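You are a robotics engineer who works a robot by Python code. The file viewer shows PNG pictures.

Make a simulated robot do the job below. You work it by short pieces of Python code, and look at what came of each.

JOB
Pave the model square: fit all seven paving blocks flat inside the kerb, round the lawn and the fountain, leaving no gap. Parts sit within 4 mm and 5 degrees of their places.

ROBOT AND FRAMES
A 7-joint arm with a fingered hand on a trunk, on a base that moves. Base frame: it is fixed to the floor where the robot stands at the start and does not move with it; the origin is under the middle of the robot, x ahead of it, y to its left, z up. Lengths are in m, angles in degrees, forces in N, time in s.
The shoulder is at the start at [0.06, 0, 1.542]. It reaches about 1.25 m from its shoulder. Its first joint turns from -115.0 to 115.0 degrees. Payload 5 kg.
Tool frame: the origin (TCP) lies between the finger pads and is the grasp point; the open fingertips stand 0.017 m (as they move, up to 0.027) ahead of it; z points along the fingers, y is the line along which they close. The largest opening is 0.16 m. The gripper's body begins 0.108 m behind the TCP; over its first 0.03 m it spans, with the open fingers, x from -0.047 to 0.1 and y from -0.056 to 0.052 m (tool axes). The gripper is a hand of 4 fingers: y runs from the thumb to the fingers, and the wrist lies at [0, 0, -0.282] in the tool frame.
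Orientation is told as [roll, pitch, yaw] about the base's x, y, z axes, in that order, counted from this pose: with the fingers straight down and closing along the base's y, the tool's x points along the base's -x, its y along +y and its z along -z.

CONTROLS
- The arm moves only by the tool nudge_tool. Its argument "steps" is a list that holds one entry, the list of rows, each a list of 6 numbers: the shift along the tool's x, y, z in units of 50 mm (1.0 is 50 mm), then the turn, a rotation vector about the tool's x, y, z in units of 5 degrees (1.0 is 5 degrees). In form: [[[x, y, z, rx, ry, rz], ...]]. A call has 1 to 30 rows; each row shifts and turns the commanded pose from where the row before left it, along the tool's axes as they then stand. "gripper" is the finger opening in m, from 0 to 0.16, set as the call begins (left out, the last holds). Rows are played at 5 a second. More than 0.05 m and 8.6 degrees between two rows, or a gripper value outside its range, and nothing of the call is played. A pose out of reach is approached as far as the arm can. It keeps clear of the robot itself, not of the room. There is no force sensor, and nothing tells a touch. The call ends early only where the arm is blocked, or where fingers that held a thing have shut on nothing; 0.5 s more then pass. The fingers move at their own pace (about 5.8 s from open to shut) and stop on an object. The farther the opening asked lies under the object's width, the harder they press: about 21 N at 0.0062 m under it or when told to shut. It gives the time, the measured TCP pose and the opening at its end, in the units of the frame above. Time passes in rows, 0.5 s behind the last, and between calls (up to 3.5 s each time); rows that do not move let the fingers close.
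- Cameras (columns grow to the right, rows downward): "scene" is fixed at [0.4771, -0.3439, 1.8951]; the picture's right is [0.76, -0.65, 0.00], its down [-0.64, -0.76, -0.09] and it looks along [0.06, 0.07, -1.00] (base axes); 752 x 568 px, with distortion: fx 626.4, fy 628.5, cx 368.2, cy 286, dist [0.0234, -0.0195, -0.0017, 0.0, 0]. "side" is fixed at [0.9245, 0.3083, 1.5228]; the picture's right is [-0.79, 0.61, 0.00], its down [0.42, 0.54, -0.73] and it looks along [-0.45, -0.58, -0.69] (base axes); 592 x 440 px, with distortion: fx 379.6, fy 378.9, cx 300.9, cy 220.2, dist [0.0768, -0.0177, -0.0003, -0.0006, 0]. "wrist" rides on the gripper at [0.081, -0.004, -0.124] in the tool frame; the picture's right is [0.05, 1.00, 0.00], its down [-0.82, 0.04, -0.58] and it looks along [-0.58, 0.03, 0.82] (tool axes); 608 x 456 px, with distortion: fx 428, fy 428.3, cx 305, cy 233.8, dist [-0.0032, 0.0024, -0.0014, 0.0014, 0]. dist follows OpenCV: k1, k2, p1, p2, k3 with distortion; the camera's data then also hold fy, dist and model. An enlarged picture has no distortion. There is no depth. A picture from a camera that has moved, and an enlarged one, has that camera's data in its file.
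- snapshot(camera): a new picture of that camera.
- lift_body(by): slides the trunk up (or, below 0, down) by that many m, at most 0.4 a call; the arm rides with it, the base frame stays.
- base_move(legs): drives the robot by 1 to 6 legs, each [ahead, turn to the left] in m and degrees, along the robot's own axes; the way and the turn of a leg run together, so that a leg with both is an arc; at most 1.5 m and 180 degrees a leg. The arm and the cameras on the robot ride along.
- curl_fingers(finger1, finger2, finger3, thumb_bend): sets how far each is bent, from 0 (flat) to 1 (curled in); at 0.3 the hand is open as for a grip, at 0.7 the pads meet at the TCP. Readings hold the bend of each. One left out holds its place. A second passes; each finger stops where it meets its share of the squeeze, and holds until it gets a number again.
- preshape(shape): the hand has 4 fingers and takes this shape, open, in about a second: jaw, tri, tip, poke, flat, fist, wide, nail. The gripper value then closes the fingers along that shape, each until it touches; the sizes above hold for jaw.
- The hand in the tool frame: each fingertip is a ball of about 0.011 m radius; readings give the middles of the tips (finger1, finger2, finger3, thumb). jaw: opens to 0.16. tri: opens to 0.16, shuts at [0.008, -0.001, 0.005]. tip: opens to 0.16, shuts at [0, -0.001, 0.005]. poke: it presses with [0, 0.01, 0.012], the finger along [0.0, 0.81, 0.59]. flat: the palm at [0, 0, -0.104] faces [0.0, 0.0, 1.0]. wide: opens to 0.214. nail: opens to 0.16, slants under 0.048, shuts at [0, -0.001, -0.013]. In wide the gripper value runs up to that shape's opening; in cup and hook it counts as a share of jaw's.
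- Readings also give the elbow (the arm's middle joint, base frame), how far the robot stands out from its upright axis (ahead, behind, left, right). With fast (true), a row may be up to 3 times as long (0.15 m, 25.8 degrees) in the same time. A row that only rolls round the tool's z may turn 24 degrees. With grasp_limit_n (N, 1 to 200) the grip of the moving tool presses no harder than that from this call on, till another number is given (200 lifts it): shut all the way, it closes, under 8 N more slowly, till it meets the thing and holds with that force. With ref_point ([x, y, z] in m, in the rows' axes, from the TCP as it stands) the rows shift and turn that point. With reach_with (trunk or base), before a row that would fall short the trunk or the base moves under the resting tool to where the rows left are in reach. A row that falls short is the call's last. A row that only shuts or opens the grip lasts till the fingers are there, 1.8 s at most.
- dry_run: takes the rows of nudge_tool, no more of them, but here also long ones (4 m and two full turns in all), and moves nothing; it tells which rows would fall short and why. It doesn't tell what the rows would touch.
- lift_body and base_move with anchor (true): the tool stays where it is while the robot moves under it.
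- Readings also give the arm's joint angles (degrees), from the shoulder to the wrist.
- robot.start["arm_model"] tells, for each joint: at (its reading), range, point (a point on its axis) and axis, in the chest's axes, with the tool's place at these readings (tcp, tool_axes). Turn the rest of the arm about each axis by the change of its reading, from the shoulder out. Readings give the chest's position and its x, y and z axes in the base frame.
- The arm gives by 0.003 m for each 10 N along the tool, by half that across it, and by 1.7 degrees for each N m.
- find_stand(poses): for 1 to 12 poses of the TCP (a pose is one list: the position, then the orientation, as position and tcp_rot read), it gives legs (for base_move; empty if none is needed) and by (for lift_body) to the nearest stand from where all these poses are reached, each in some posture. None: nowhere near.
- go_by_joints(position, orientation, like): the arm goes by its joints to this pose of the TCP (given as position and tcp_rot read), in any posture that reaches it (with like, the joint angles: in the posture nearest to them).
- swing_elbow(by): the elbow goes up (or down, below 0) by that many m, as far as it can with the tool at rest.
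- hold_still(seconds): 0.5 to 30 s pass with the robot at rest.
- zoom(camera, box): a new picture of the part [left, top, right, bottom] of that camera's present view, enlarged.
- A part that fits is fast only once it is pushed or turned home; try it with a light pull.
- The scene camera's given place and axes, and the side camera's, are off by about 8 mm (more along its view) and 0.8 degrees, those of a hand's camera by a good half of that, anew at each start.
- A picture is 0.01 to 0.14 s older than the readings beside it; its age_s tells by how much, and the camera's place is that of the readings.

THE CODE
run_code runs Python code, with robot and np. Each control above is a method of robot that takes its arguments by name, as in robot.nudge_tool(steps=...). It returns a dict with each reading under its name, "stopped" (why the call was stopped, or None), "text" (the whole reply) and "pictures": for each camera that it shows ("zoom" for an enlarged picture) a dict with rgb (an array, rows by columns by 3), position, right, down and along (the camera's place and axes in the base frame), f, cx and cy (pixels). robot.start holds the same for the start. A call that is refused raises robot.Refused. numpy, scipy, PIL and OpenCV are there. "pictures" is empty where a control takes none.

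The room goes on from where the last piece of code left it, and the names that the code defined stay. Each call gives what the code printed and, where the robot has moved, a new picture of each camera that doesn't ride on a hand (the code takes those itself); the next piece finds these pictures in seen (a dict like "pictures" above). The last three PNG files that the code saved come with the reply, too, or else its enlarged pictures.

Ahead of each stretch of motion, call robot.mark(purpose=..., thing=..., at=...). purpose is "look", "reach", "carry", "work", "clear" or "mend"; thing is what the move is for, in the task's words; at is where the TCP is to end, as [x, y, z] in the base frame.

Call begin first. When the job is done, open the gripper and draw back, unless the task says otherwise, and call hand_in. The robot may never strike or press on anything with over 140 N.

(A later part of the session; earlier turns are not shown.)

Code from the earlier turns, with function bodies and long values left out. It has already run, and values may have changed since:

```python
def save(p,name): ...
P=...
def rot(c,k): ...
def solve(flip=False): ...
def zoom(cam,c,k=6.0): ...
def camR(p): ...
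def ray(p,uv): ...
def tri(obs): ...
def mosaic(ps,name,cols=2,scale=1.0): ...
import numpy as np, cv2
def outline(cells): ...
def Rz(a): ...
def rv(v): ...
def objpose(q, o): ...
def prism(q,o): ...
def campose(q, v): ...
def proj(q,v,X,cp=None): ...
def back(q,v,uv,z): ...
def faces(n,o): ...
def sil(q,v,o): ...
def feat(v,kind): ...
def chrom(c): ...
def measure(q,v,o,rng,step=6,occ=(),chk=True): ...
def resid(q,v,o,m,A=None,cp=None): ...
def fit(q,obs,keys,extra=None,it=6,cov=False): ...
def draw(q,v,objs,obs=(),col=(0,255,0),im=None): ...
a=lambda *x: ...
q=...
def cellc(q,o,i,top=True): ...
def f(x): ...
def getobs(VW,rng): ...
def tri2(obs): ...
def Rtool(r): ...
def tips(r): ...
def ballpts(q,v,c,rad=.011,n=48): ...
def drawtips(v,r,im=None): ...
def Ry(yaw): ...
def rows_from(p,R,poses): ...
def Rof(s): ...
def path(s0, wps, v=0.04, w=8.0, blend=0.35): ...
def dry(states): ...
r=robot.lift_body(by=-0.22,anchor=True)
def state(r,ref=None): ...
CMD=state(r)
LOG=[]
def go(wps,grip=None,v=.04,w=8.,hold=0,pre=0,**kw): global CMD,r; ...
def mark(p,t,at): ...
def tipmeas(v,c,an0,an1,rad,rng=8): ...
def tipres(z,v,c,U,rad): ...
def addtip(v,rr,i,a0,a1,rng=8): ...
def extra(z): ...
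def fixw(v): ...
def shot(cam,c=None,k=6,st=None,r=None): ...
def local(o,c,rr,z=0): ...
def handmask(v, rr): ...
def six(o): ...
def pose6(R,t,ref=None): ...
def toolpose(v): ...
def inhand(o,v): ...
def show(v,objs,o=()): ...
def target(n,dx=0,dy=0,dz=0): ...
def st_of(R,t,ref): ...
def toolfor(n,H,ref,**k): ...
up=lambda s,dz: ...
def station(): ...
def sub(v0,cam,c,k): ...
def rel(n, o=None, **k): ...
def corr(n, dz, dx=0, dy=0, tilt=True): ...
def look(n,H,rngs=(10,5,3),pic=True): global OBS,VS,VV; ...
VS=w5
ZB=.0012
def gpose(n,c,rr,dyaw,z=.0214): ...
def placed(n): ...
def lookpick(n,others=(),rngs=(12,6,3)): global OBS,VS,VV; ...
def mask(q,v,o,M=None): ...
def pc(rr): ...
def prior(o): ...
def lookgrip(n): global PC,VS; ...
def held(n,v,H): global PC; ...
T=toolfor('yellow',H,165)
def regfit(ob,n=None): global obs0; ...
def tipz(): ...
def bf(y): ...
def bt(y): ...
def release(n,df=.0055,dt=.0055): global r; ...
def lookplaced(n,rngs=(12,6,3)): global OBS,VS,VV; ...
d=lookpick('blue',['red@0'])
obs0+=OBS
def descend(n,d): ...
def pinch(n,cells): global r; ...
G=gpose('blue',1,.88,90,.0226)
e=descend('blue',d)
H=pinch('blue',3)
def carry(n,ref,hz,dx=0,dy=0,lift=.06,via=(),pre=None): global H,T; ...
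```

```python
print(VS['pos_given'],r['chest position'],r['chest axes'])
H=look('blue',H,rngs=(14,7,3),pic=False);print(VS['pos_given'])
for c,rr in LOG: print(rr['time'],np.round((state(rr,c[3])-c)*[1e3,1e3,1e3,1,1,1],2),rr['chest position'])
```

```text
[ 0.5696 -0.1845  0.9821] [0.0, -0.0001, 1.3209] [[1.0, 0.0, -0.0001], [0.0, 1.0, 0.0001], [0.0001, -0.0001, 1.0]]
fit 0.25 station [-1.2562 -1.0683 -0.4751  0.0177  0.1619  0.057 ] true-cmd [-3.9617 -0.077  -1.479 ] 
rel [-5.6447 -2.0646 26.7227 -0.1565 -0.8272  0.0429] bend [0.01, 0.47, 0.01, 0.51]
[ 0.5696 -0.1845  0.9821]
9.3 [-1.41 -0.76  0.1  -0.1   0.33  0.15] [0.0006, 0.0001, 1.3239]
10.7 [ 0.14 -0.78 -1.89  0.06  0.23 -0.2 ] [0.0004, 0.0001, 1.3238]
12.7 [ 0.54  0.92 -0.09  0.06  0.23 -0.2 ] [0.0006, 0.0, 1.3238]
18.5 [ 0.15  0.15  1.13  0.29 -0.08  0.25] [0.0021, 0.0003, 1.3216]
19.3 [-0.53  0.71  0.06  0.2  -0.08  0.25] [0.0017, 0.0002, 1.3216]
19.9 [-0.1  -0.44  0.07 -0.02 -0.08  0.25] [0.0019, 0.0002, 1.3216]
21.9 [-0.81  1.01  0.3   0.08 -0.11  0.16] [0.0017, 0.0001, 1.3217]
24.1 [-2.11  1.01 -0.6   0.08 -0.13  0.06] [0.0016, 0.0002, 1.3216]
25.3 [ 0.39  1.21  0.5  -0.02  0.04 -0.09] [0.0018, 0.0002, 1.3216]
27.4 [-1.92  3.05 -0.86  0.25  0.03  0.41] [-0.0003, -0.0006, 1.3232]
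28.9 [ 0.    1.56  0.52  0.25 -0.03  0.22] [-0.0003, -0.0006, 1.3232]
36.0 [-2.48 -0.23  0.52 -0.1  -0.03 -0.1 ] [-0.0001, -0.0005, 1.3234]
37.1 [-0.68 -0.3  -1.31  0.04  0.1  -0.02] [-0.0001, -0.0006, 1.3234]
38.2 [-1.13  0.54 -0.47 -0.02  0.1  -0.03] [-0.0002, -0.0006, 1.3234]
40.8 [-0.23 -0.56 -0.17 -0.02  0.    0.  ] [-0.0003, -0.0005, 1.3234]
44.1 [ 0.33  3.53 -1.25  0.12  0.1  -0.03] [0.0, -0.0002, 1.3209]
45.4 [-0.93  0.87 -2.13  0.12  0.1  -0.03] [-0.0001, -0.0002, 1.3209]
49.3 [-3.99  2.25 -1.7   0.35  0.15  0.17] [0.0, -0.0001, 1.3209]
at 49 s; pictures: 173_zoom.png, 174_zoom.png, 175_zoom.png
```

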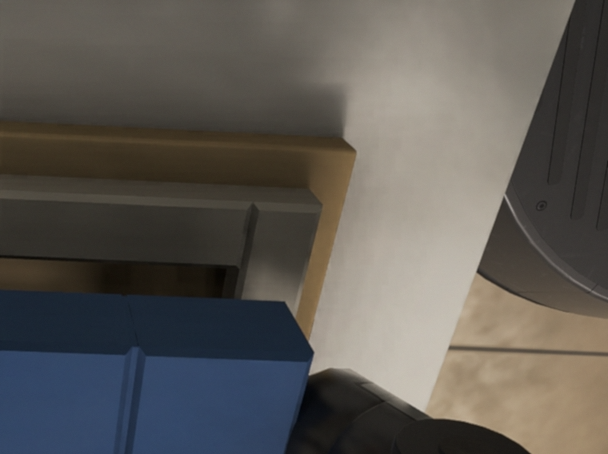

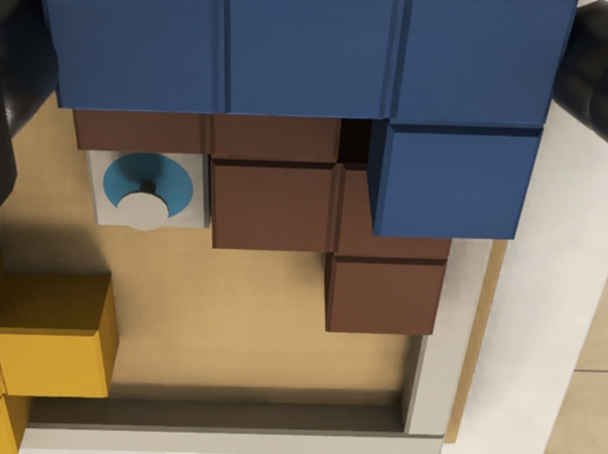

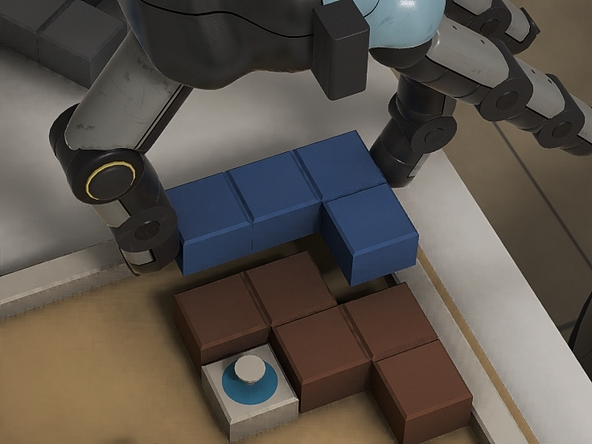

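```python
obs0+=[x for x in OBS if x[1].startswith('board')]
go([corr('blue',.0150,dx=-.0022,dy=-.0012,tilt=False)],v=.004,hold=1)
H=look('blue',H,rngs=(14,7,3))
```

```text
rows 6 t 50.6 stopped None 
 meas [ 0.5918 -0.1046  0.8461 75.4001  0.122   0.0716] err mm/deg [-1.94  0.4  -1.47  0.39  0.12  0.07] 
 width 0.1652 tips [0.0007, 0.0544, 0.0067] [-0.0003, -0.0521, 0.0043] joints [49.2, 68.8, 44.9, 117.0, 92.2, -41.1, 72.5]
fit 0.27 station [ 0.0378 -0.7917 -1.1979 -0.0387  0.0834 -0.0962] true-cmd [-1.5201 -0.3893 -1.6387] 
rel [ 0.259  -1.062  14.94    0.775  -0.569  -0.0238] bend [0.01, 0.47, 0.01, 0.51]
at 51 s; pictures: scene, side, a.png
```

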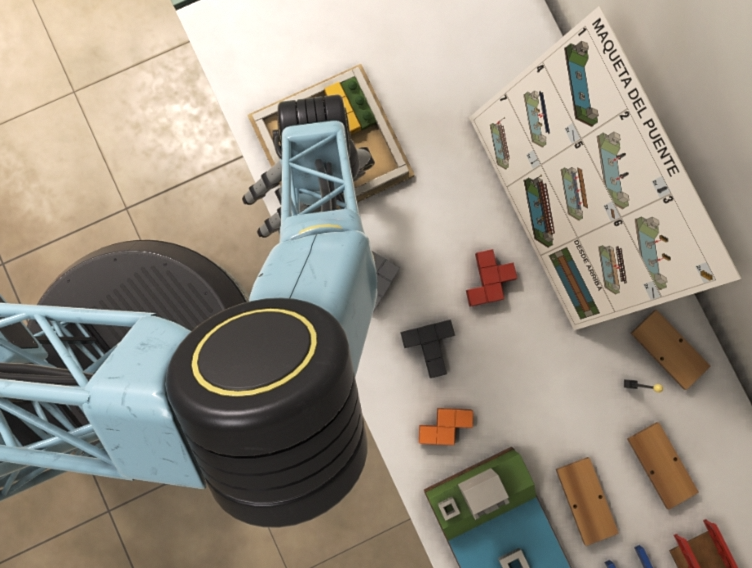

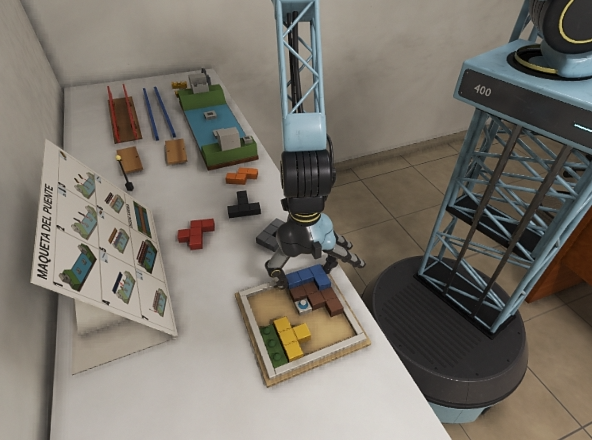

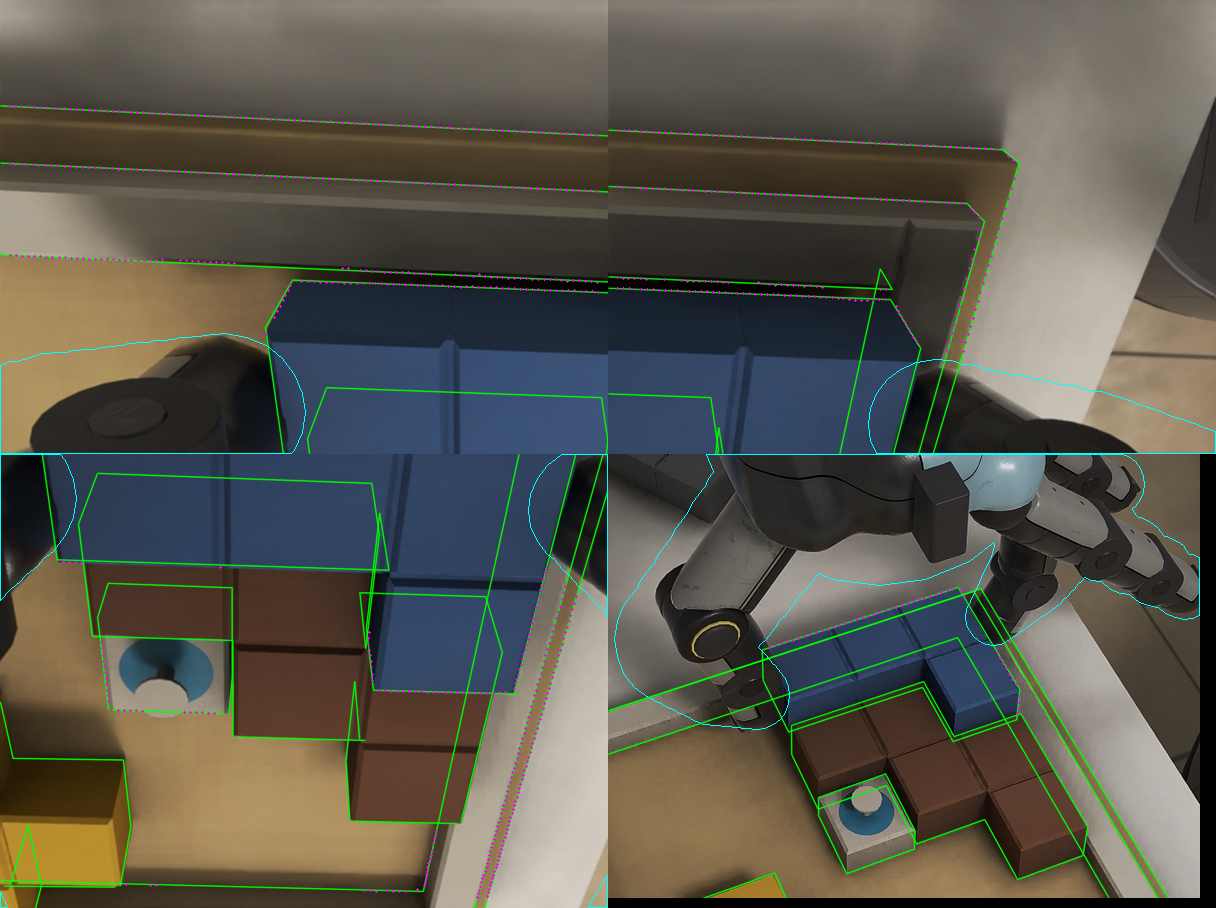

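```python
def inside(q,o,X,m=0.):
    R,t=objpose(q,o);Y=(X-t)@R;p=q['p'][0];tp=q['tp'][0]
    if o.startswith('board'):
        e=np.abs(Y[...,:2]).max(-1);z=Y[...,2]-tp
        k=(e>q['ai'][0]-m)&(e<q['ao'][0]+m)&(z<q['hk'][0]+m)
        l=(Y[...,0]>q['lxy'][0]-m)&(Y[...,1]>q['lxy'][1]-m)&(e<q['ao'][0])&(z<q['hl'][0]+m)
        f=(np.abs(Y[...,:2]-q['fxy']).max(-1)<q['af'][0]+m)&(z<q['hf'][0]+m)
        return k|l|f
    ins=np.zeros(Y.shape[:-1],bool)
    for c,rr in P[o.split('@')[0]]: ins|=(np.abs(Y[...,0]-c*p)<p/2+m)&(np.abs(Y[...,1]+rr*p)<p/2+m)
    return ins&(Y[...,2]>-m)&(Y[...,2]<q['h'][0]+m)
_measure=measure
def measure(q,v,o,rng,step=6,occ=None,chk=True):
    m=_measure(q,v,o,rng,step,(),chk)
    if m is None: return None
    A=prism(q,o);i=m[:,0].astype(int);j=m[:,1].astype(int);X=A[i]+m[:,2:3]*(A[j]-A[i])
    d=campose(q,v)[1]-X;d/=np.linalg.norm(d,axis=1,keepdims=True);XS=X[:,None]+d[:,None]*np.arange(.002,.11,.001)[None,:,None]
    ok=np.ones(len(m),bool)
    for x in list(v.get('occ',()))+([] if o.startswith('board') else ['board']):
        if x!=o: ok&=~inside(q,x,XS,.0008 if o.startswith('board') else .0002).any(1)
    return m[ok] if ok.sum()>3 else None
H=look('blue',H,rngs=(7,4,3),pic=False)
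go([corr('blue',.0074,dx=-.0002,dy=-.0004,tilt=False)],v=.003,hold=1)
H=look('blue',H,rngs=(10,5,3));print(tipz())
```

```text
fit 0.25 station [ 0.113  -0.8266 -1.1178 -0.022   0.1223 -0.0986] true-cmd [-1.4449 -0.4242 -1.5586] 
rel [ 0.3061 -1.0403 14.9797  0.8243 -0.5412 -0.0467] bend [0.01, 0.47, 0.01, 0.51]
rows 6 t 51.9 stopped None 
 meas [ 0.5907 -0.1046  0.8403 75.3     0.0508  0.1935] err mm/deg [-2.72 -0.36  0.31  0.24  0.05  0.19] 
 width 0.1651 tips [0.0007, 0.0565, 0.0066] [-0.0003, -0.0521, 0.0043] joints [48.9, 69.3, 44.5, 116.7, 91.7, -40.9, 72.8]
fit 0.25 station [ 0.064  -1.3452 -0.3562 -0.0237  0.0802 -0.0005] true-cmd [-1.5604 -1.2591 -0.037 ] 
rel [-0.3447 -1.5021  9.2335 -1.6095 -0.4078 -0.3204] bend [0.01, 0.47, 0.01, 0.51]
[np.float64(12.962078013584469), np.float64(12.513735737289936)]
at 52 s; pictures: scene, side, a.png
```

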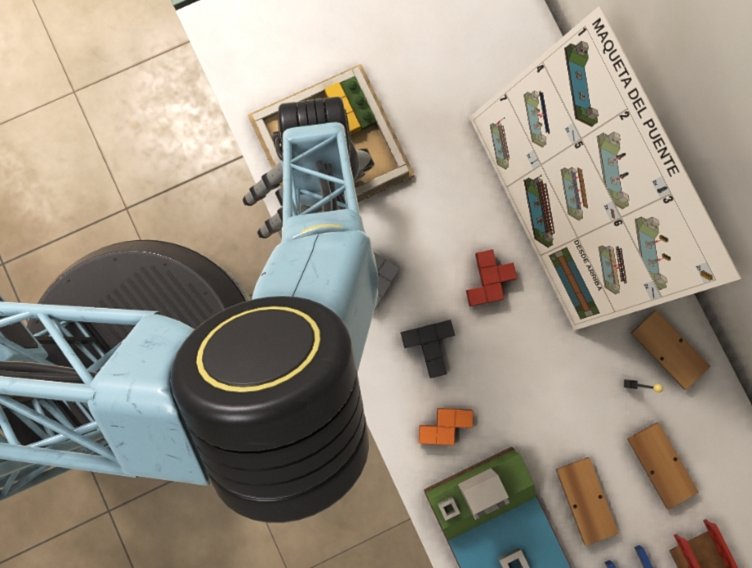

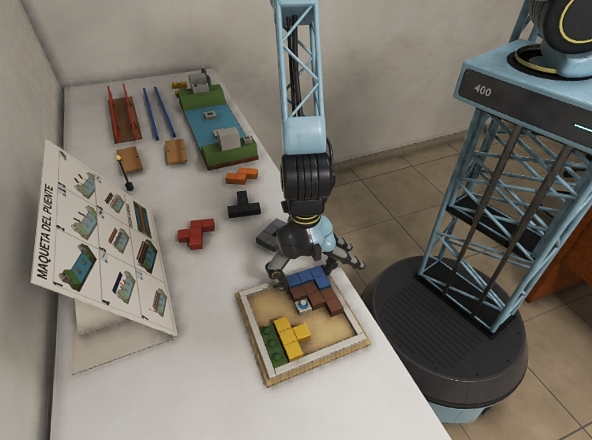

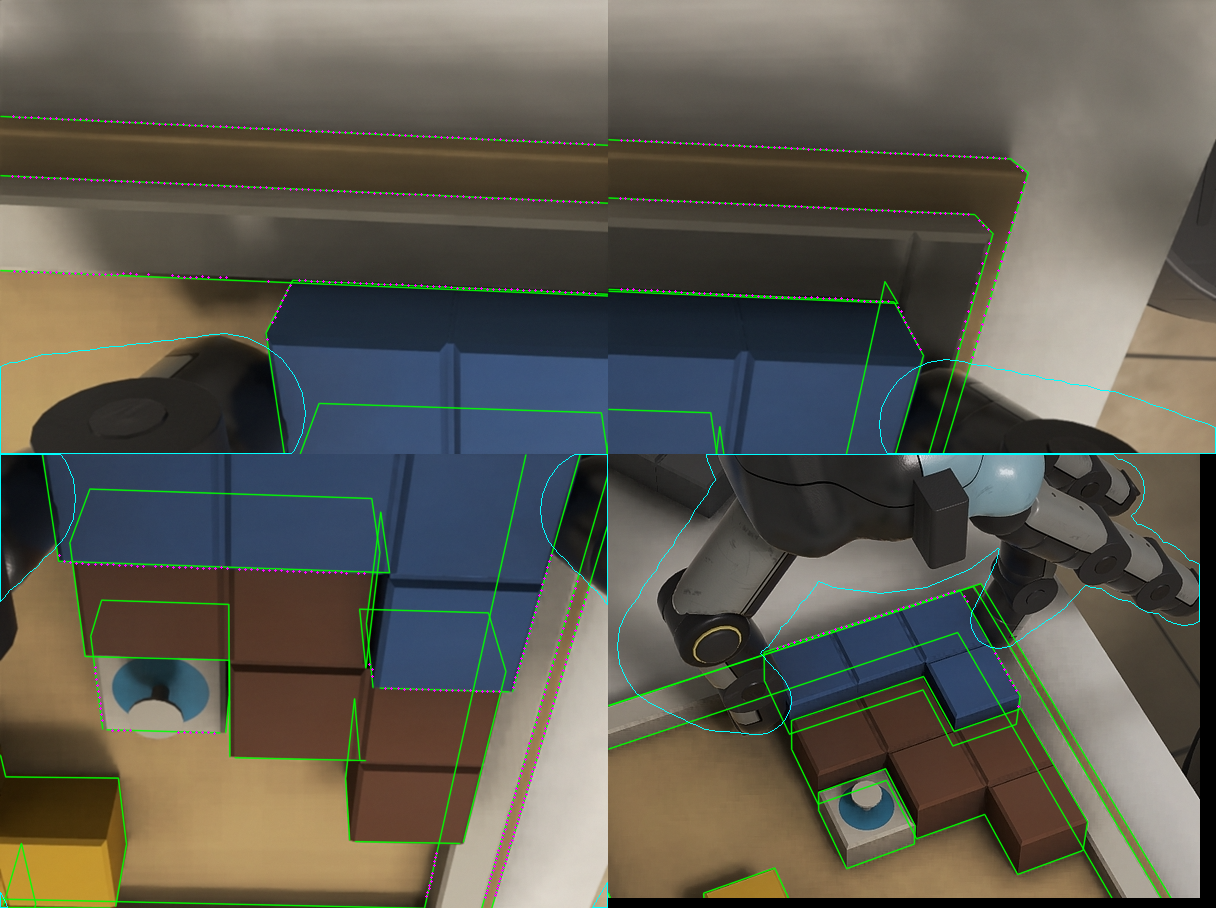

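```python
Rb,_=objpose(q,'board')
def bshift(dx,dy,dz=0,dyaw=0): return CMD+np.r_[Rb@a(dx,dy,dz),dyaw,0,0]
go([bshift(.0001,.0010,0,.15)],v=.003,hold=1)
H=look('blue',H,rngs=(10,5,3));print(tipz())
```

```text
rows 2 t 52.8 stopped None 
 meas [ 0.5915 -0.1035  0.8398 75.4004  0.2228  0.4586] err mm/deg [-2.27 -0.2  -0.19  0.19  0.22  0.46] 
 width 0.1707 tips [-0.0007, 0.0515, 0.0067] [-0.0001, -0.058, 0.0038] joints [48.8, 69.5, 44.5, 116.5, 92.2, -41.1, 72.4]
fit 0.25 station [-1.2702 -1.1173 -0.7474  0.002   0.1274 -0.0859] true-cmd [-2.5243 -1.344  -0.6724] 
rel [ 1.8934  0.4021  6.507  -0.1831  4.5109  1.675 ] bend [0.01, 0.49, 0.01, 0.48]
[np.float64(12.368028379071097), np.float64(12.143700831090246)]
at 53 s; pictures: scene, side, a.png
```

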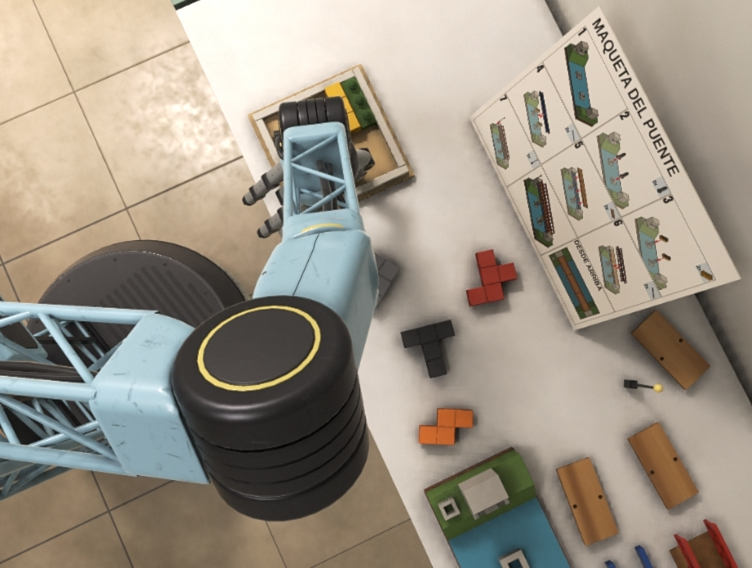

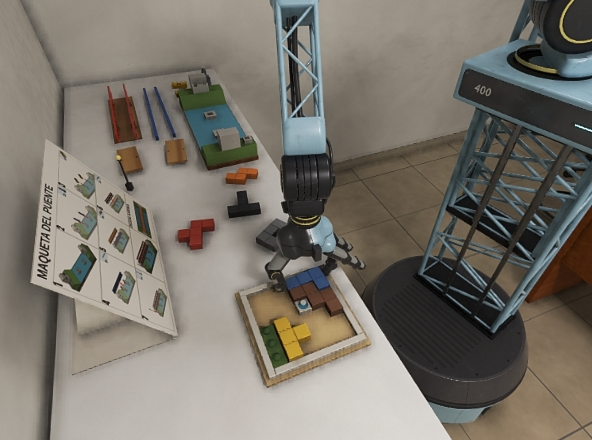

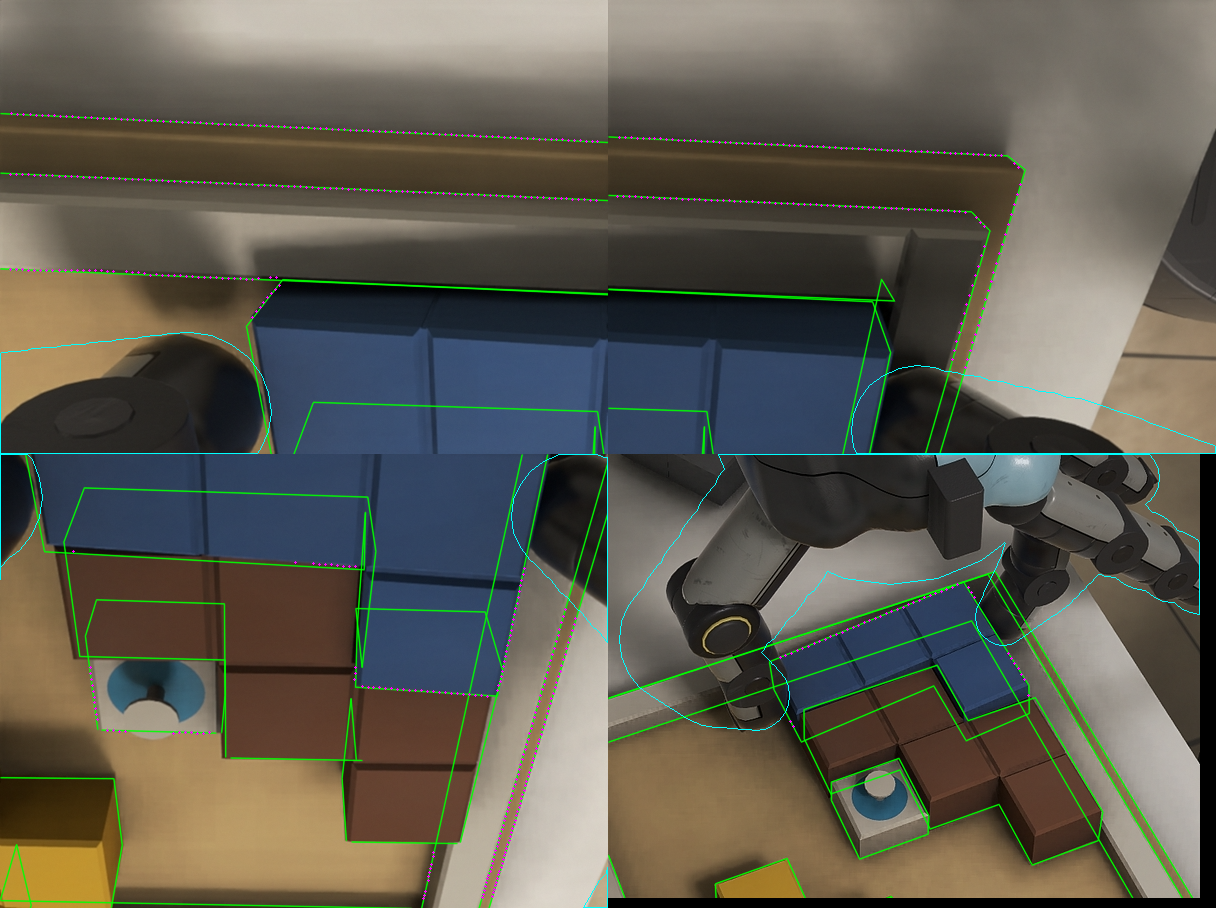

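```python
print(r['text'])
w=release('blue',df=.010,dt=.003);print(w)
q['blue@h']=pose6(*target('blue',.001,0,ZB))
lookplaced('blue')
```

```text
time: 52.8
position: [0.5915, -0.1035, 0.8398]
tcp_rot: [0.5, -0.1, 75.4]
width: 0.1707
shape: fingers
bend: [0.01, 0.49, 0.01, 0.48]
fingertips: [[0.0307, 0.1248, -0.016], [-0.0007, 0.0515, 0.0067], [-0.0302, 0.1253, -0.0145], [-0.0001, -0.058, 0.0038]]
joint angles: [48.8, 69.5, 44.5, 116.5, 92.2, -41.1, 72.4]
elbow: [0.3981, -0.3411, 1.4685]
joints allow a turn about the tool's z of: [100.0, -240.0]
trunk travel left (down, up): [-0.677, 0.313]
robot x, y, heading: [0.0001, 0.0011, -0.0]
stands out: [0.687, 0.31, 0.35, 0.437]
chest position: [-0.0004, -0.0, 1.3209]
chest axes: [[1.0, -0.0001, 0.0001], [0.0001, 1.0, 0.0], [-0.0001, 0.0, 1.0]]
53.8 None [0.01, 0.43, 0.01, 0.46] [[0.0307, 0.1248, -0.016], [0.0006, 0.0635, 0.0062], [-0.0302, 0.1253, -0.0145], [0.0003, -0.0601, 0.0043]]
0.1002
fit 0.24 true-cmd [-1.0959 -1.5518 -1.114 ]
brown@p [ 0.7  -0.8   1.12 -0.19  0.15  1.55]
yellow@p [-0.48  0.05  1.25 -0.16 -0.5   0.16]
blue@p [ 2.51  0.51  1.36  0.18 -0.23  1.37]
at 54 s; pictures: scene, side, a.png
```

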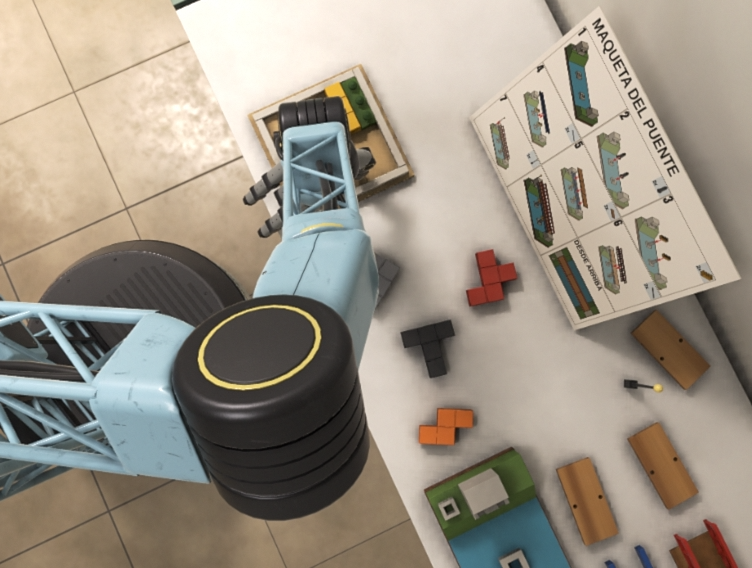

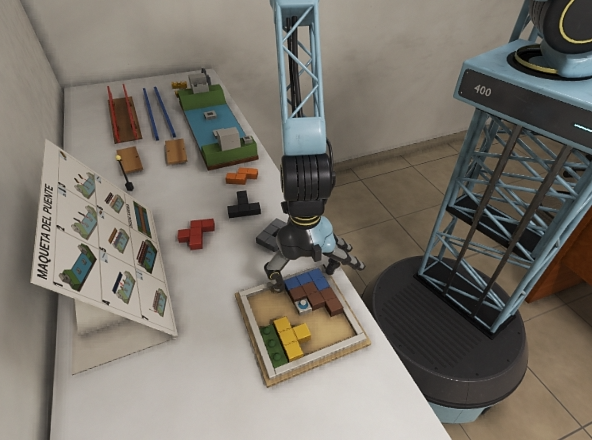

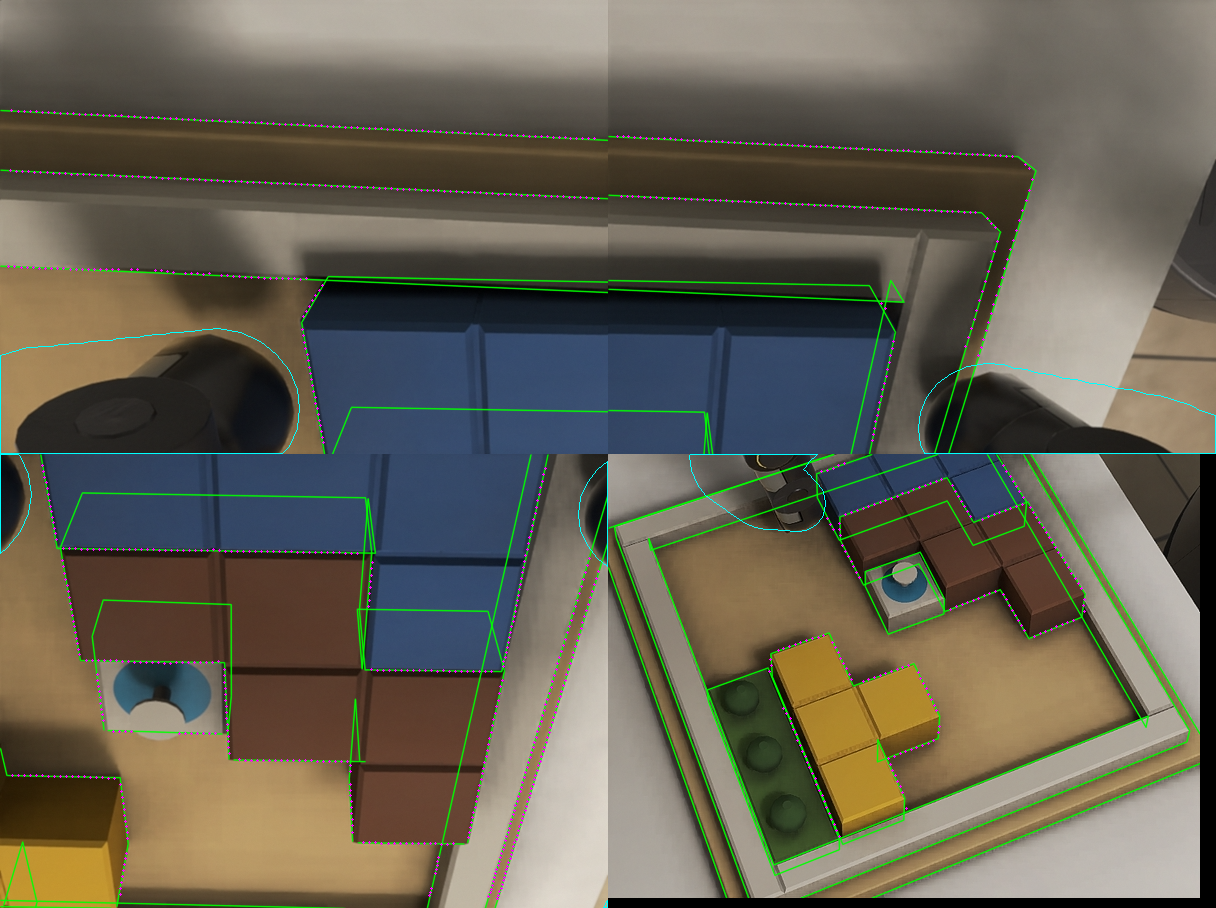

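```python
def tipb(i):
    Rt,tt=toolpose(VS);Rb,tb=objpose(q,'board');return Rb.T@(tt+Rt@np.array(r['fingertips'][i])-tb)-a(0,0,q['tp'][0])
t=tipb(3);print(t*1e3,tipb(1)*1e3)
xt=-.0011+np.sqrt(.0128**2-(t[2]+.0005-.0208)**2);yt=-2*q['p'][0]+.0008
dx,dy=xt-t[0],yt-t[1];print(dx,dy)
E=bshift(dx,dy,.0005)
mark('mend','blue paving block',E)
go([bshift(0,dy,.0005),E],v=a(.006,.002),hold=1)
q['blue@p']=pose6(*target('blue',-.0003,0.0003,ZB));q['brown@p']=pose6(*target('brown',-.0002,-.0006,ZB))
lookplaced(None);print(tipb(3)*1e3)
```

```text
[ 17.9674 -72.2532  24.2596] [-105.6413  -72.5574   23.0492]
-0.006895249419215306 0.013226417017656492
rows 9 t 56.1 stopped None 
 meas [ 0.5891 -0.0902  0.8388 75.3     0.0967 -0.0254] err mm/deg [-1.36 -1.45 -1.69  0.09  0.1  -0.03] 
 width 0.172 tips [-0.0001, 0.0624, 0.0059] [0.0001, -0.0588, 0.0048] joints [48.0, 69.8, 44.9, 117.5, 89.9, -41.3, 75.7]
fit 0.25 true-cmd [-1.3741 -1.3766 -1.2603]
brown@p [-0.8  -0.31  1.19 -0.2  -0.25  0.09]
yellow@p [-0.5   0.23  1.57  1.37 -0.61 -0.03]
blue@p [0.01 0.29 1.48 0.05 0.32 1.42]
[  9.466 -58.748  24.24 ]
at 56 s; pictures: scene, side, a.png
```

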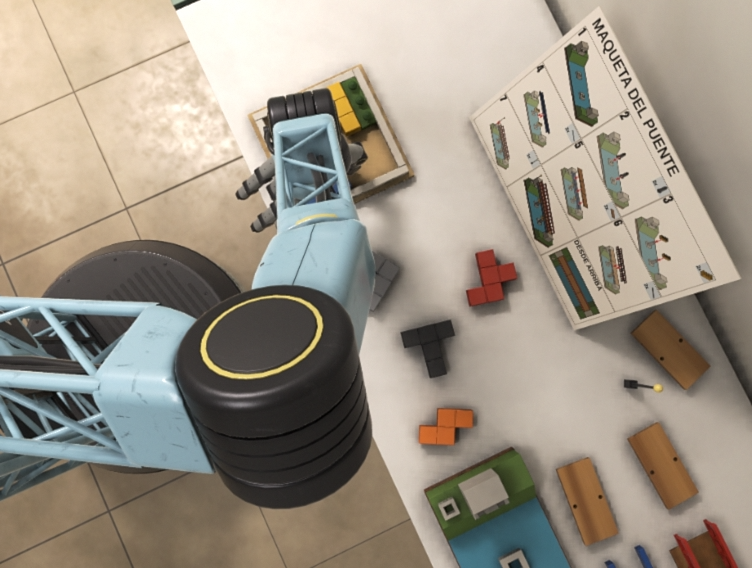

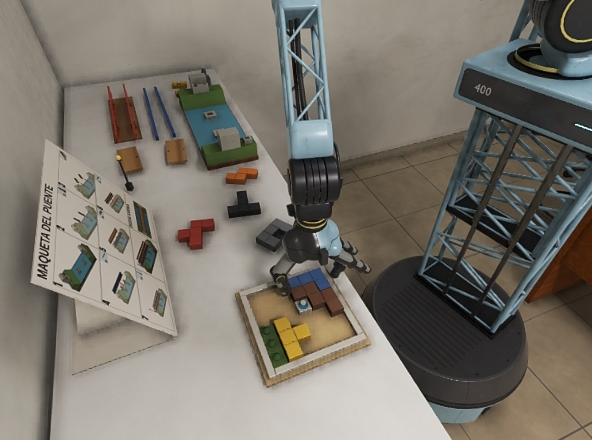

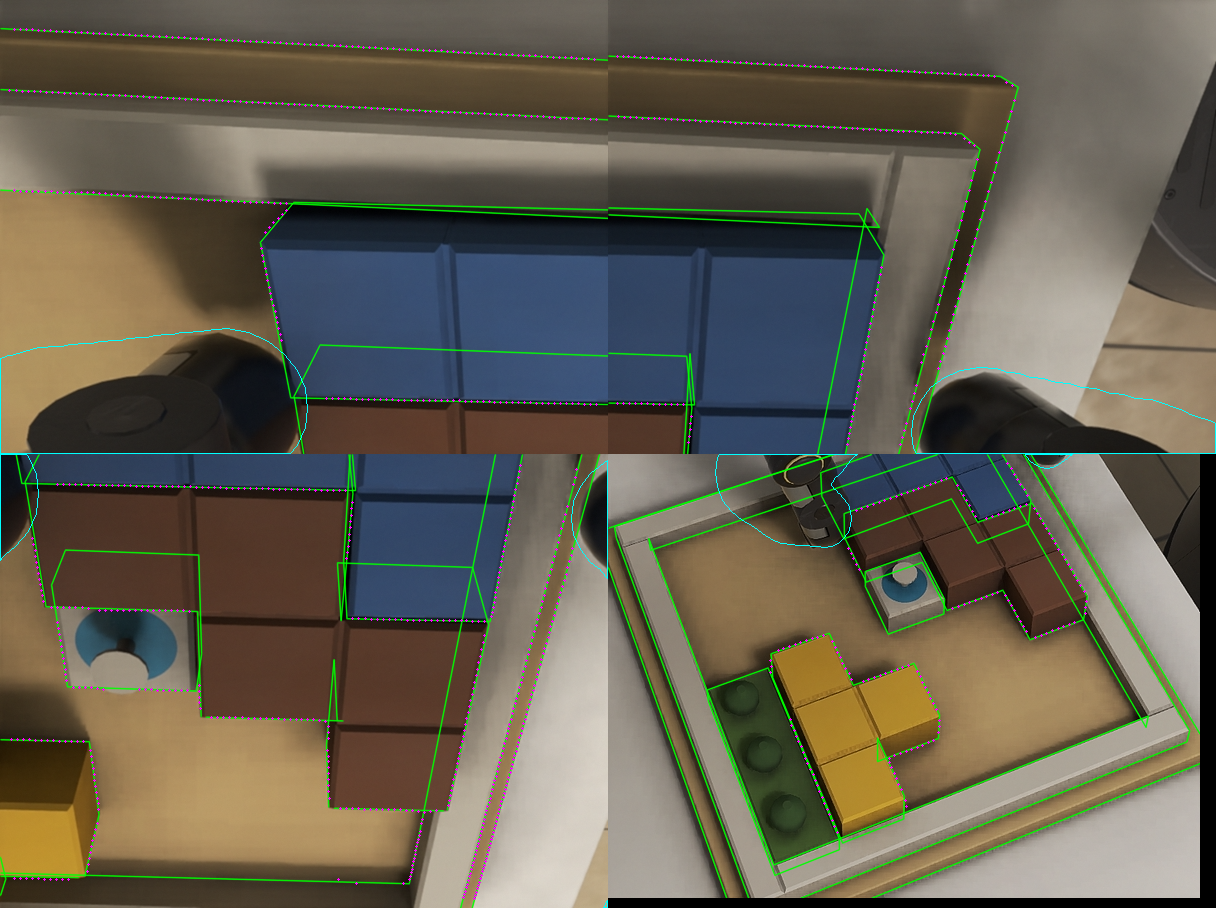

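```python
mark('clear','blue paving block',up(CMD,.04))
go([bshift(.004,0,.04)],v=.025)
G=gpose('gray',1,1,90,.0230)
mark('reach','grey paving block',G)
go([up(G,.068),up(G,.04)],grip=.042,v=a(.03,.012),w=7)
print(r['shape'],r['bend'],r['fingertips'])
d=lookpick('gray',['red@0'])
```

```text
rows 4 t 57.3 stopped None 
 meas [ 0.5919 -0.0884  0.8794 75.3002  0.2188  0.046 ] err mm/deg [-2.43  1.37 -1.09  0.09  0.22  0.05] 
 width 0.174 tips [-0.0001, 0.0624, 0.0059] [-0.0002, -0.0614, 0.0041] joints [49.2, 66.2, 47.5, 118.8, 94.9, -42.5, 72.7]
rows 12 t 60.1 stopped None 
 meas [ 0.5555 -0.2923  0.8624 19.1002  0.1599 -0.1563] err mm/deg [-1.87  0.42 -1.35  0.19  0.16 -0.16] 
 width 0.0417 tips [0.0003, 0.0309, 0.0059] [0.0003, -0.034, 0.004] joints [64.0, 64.6, 40.8, 113.1, 102.2, -36.9, 102.1]
tip [0.01, 0.6, 0.01, 0.6] [[0.0303, 0.1241, -0.0137], [0.0003, 0.0309, 0.0059], [-0.0298, 0.1246, -0.0135], [0.0003, -0.034, 0.004]]
fit 0.21 true-cmd [-1.7984  0.2972 -0.8887] [-0.0026  0.0017  0.013 ]
at 60 s; pictures: scene, side, a.png
```

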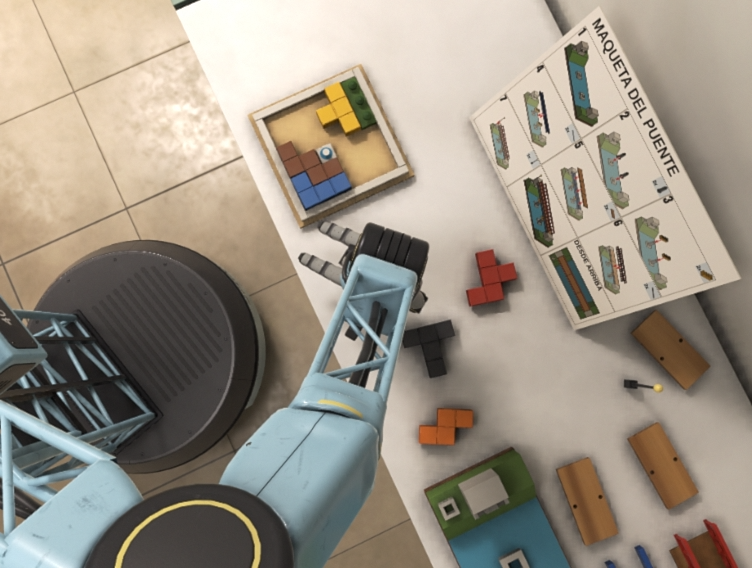

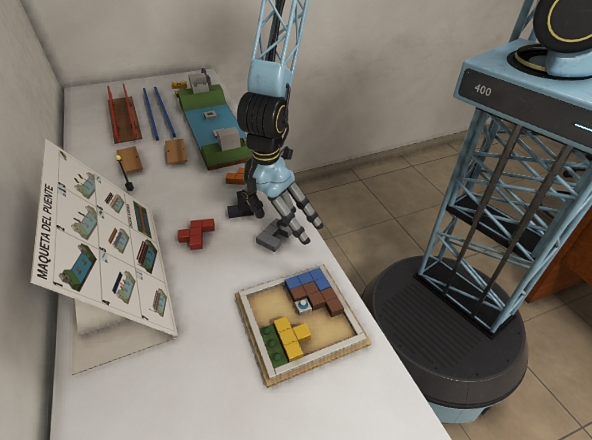

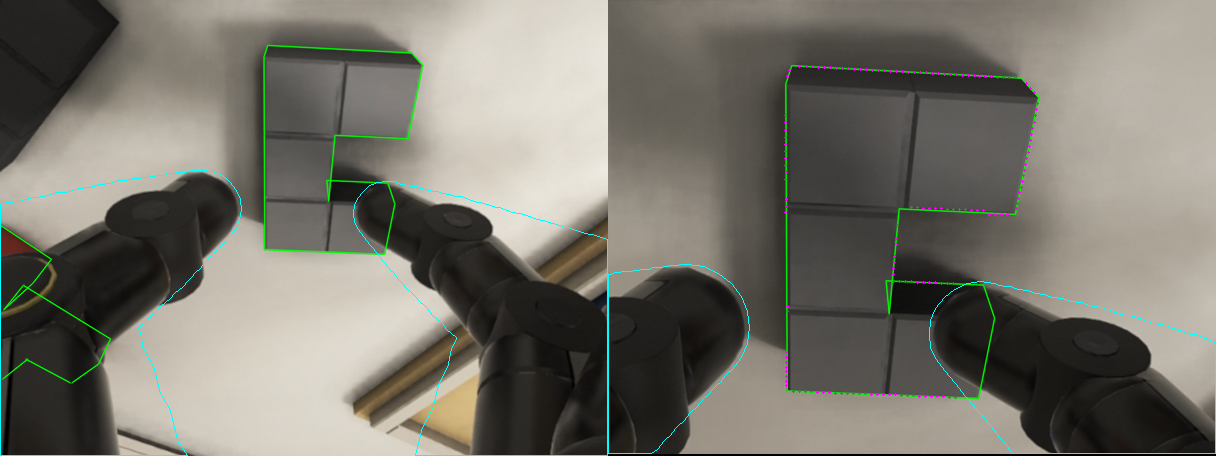

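```python
obs0+=OBS[:1]
OFF=a(-.0015,-.0003,-.0012)
def descend(n,d):
    go([G-np.r_[.4*d+.6*OFF,0,0,0]],v=.014)
    lookpick(n);e=(toolpose(VS)[1]-G[:3])*1e3;print('to grasp',e,'in tool',Rof(G).T@e);return e
def pinch(n,cells,ef=.03,et=.025):
    global r
    w=cells*q['p'][0]-2*q['g'][0];Rt,tt=toolpose(VS);c=Rt[:,1]@(G[:3]-tt)
    b=float(bf(c+w/2+.0106)+ef),float(bt(c-w/2-.0128)+et)
    r=robot.curl_fingers(finger2=b[0],thumb_bend=b[1]);print(b,r['time'],r['stopped'],r['bend'],r['fingertips'])
    F=np.array(r['fingertips']);print('squeeze mm',(w-(F[1,1]-F[3,1]-.0234))*1e3)
    return lookgrip(n)
G=gpose('gray',1,1,90,.0222)
e=descend('gray',d)
assert -2<e[2]<1.2
H=pinch('gray',1)
```

```text
rows 5 t 61.6 stopped None 
 meas [ 0.5595 -0.2922  0.8233 19.1002  0.1599 -0.1563] err mm/deg [ 0.51  0.46 -0.72  0.19  0.16 -0.16] 
 width 0.0416 tips [0.0003, 0.0309, 0.0059] [0.0003, -0.034, 0.004] joints [62.3, 68.4, 38.5, 110.8, 98.6, -35.6, 104.4]
fit 0.13 true-cmd [-0.4342  0.4968 -1.86  ] [-0.0017  0.0096 -0.0021]
to grasp [ 1.1851  0.5579 -0.7845] in tool [-1.302   0.1437  0.7845]
(0.6594926266522816, 0.6520719501810723) 62.8 None [0.01, 0.62, 0.01, 0.66] [[0.0303, 0.1241, -0.0137], [0.0002, 0.0253, 0.007], [-0.0298, 0.1246, -0.0135], [-0.0003, -0.0226, 0.005]]
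squeeze mm 4.235361409438285
fit 0.22 moved [ 0.0713  1.9533 -0.4458  0.7553 -0.5138 -1.4536] top centre in tool [ 1.6224 14.3792  1.7053]
at 63 s; pictures: scene, side, a.png
```

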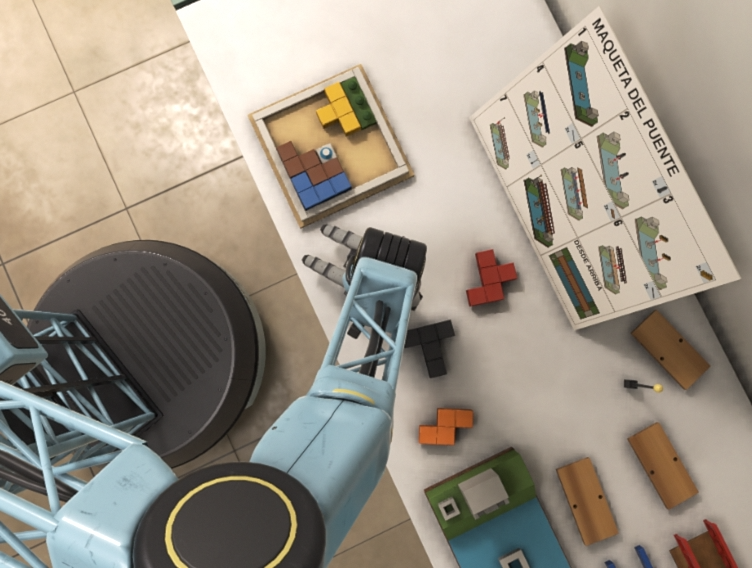

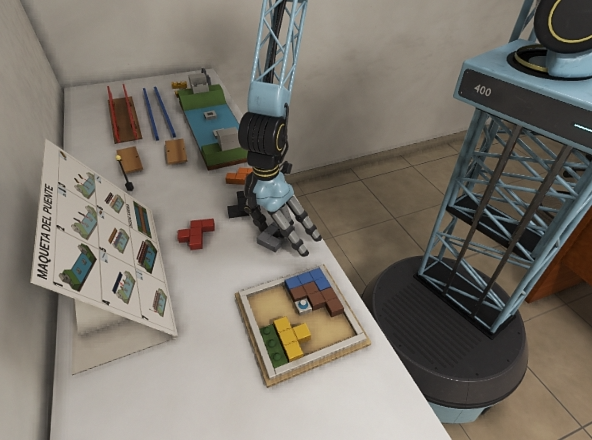

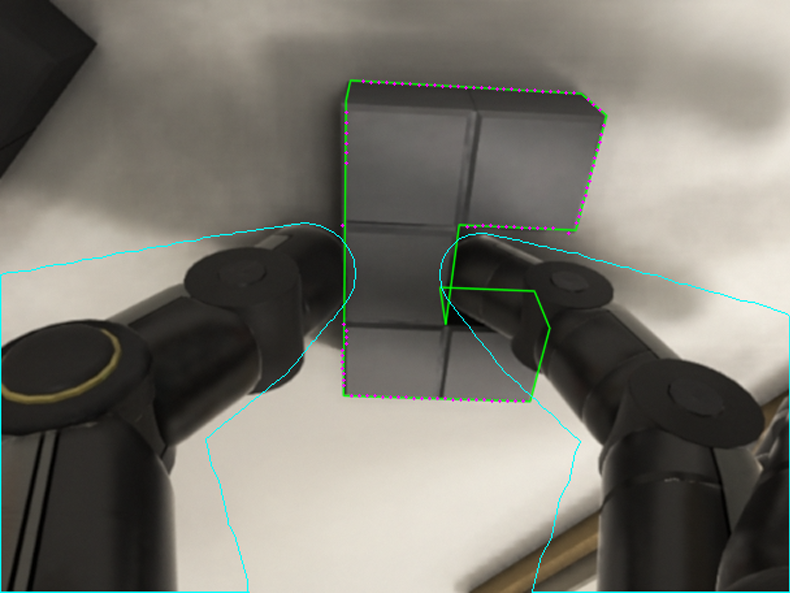

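```python
def carry(n,ref,hz,dx=0,dy=0,lift=.06,via=(),pre=None,vv=.033):
    global H,T
    T=toolfor(n,H,ref,dx=dx,dy=dy);T[4:]=0;T[:3]-=a(-.0013,-.0008,-.0008)
    mark('carry',n.replace('gray','grey')+' paving block',T)
    go([up(CMD,lift) if pre is None else pre]+list(via)+[up(T,hz+.028),up(T,hz)],v=np.r_[.025,[vv]*(len(via)+1),.010],w=8.3,hold=1)
    H=look(n,H,rngs=(14,7,3))
carry('gray',-15,.028,dx=.0008,dy=0)
```

```text
rows 14 t 65.9 stopped None 
 meas [  0.6772  -0.1314   0.8593 -13.7      0.0474   0.1943] err mm/deg [-2.09  0.5  -1.66  0.35  0.05  0.19] 
 width 0.1338 tips [-0.0004, 0.0269, 0.008] [-0.0003, -0.0198, 0.0041] joints [43.1, 66.9, 40.7, 104.4, 109.2, -39.5, 145.1]
fit 0.25 station [-0.0382 -0.4336 -0.9006  0.052   0.0326  0.0343] true-cmd [-1.5448  0.2904 -1.7829] 
rel [ 0.3335  0.9279 27.0359 -4.9913 -0.3024  0.6757] bend [0.01, 0.62, 0.01, 0.65]
at 66 s; pictures: scene, side, a.png
```

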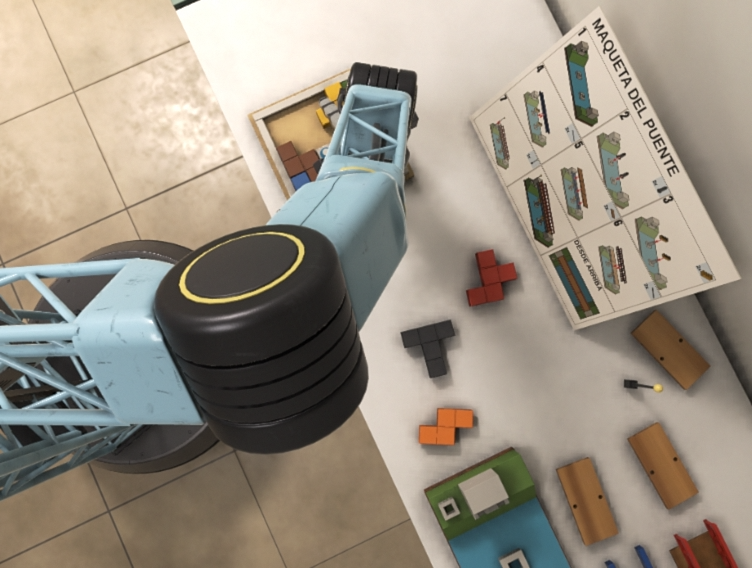

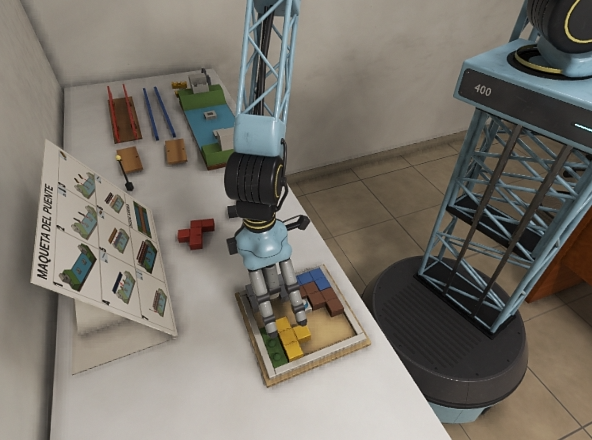

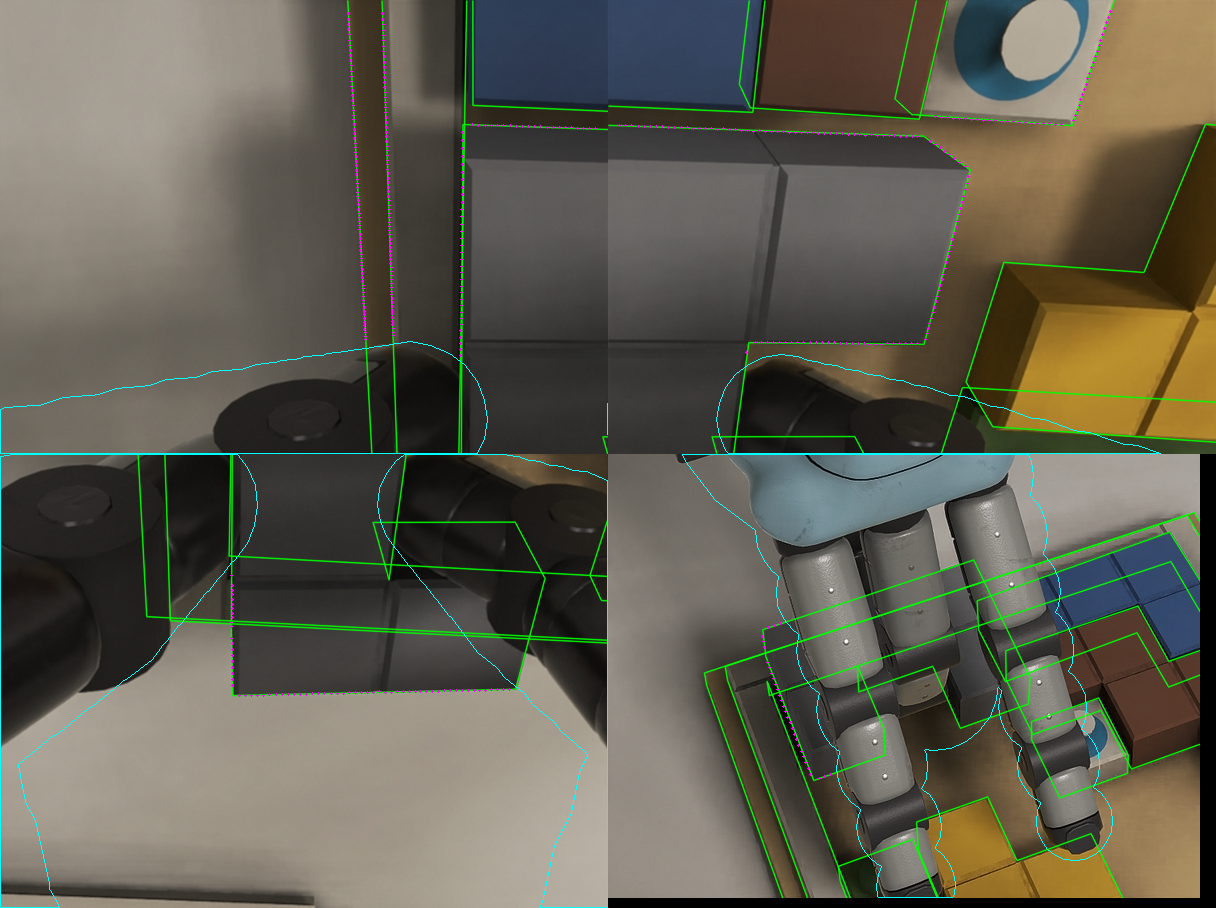

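```python
def tipsin(n):
    F=np.array(r['fingertips']);return [np.round(H[0].T@(F[i]-H[1])*1e3,1) for i in(1,3)]
print(tipsin('gray'))
E=corr('gray',.0155,dx=.0010,dy=0);M=corr('gray',.025,dx=.0010,dy=0);print(E)
go([M,E],v=.004,w=2,hold=1)
H=look('gray',H,rngs=(14,7,3));print(tipz(),tipsin('gray'))
```

```text
[array([  6.7, -28. ,  15.2]), array([ 53.5, -27.8,  15. ])]
[  0.6792  -0.1348   0.8481 -14.7309   4.8983  -1.0057]
rows 8 t 67.5 stopped None 
 meas [  0.6775  -0.135    0.8466 -14.8185   5.2186  -0.9669] err mm/deg [-1.65 -0.22 -1.48 -0.09  0.32  0.04] 
 width 0.1338 tips [-0.0004, 0.0269, 0.008] [-0.0003, -0.0198, 0.0041] joints [46.9, 69.6, 42.4, 103.4, 111.2, -37.1, 140.8]
fit 0.22 station [ 0.3616 -0.6243 -0.8701  0.0858 -0.0075  0.0701] true-cmd [-0.4233 -0.8005 -1.5259] 
rel [ 2.6245 -0.692  15.7997  0.5051 -0.0954 -0.2367] bend [0.01, 0.62, 0.01, 0.65]
[np.float64(20.368624136429105), np.float64(17.80331477443138)] [array([  6.6, -28.1,  15.3]), array([ 53.4, -28.1,  15.1])]
at 68 s; pictures: scene, side, a.png
```

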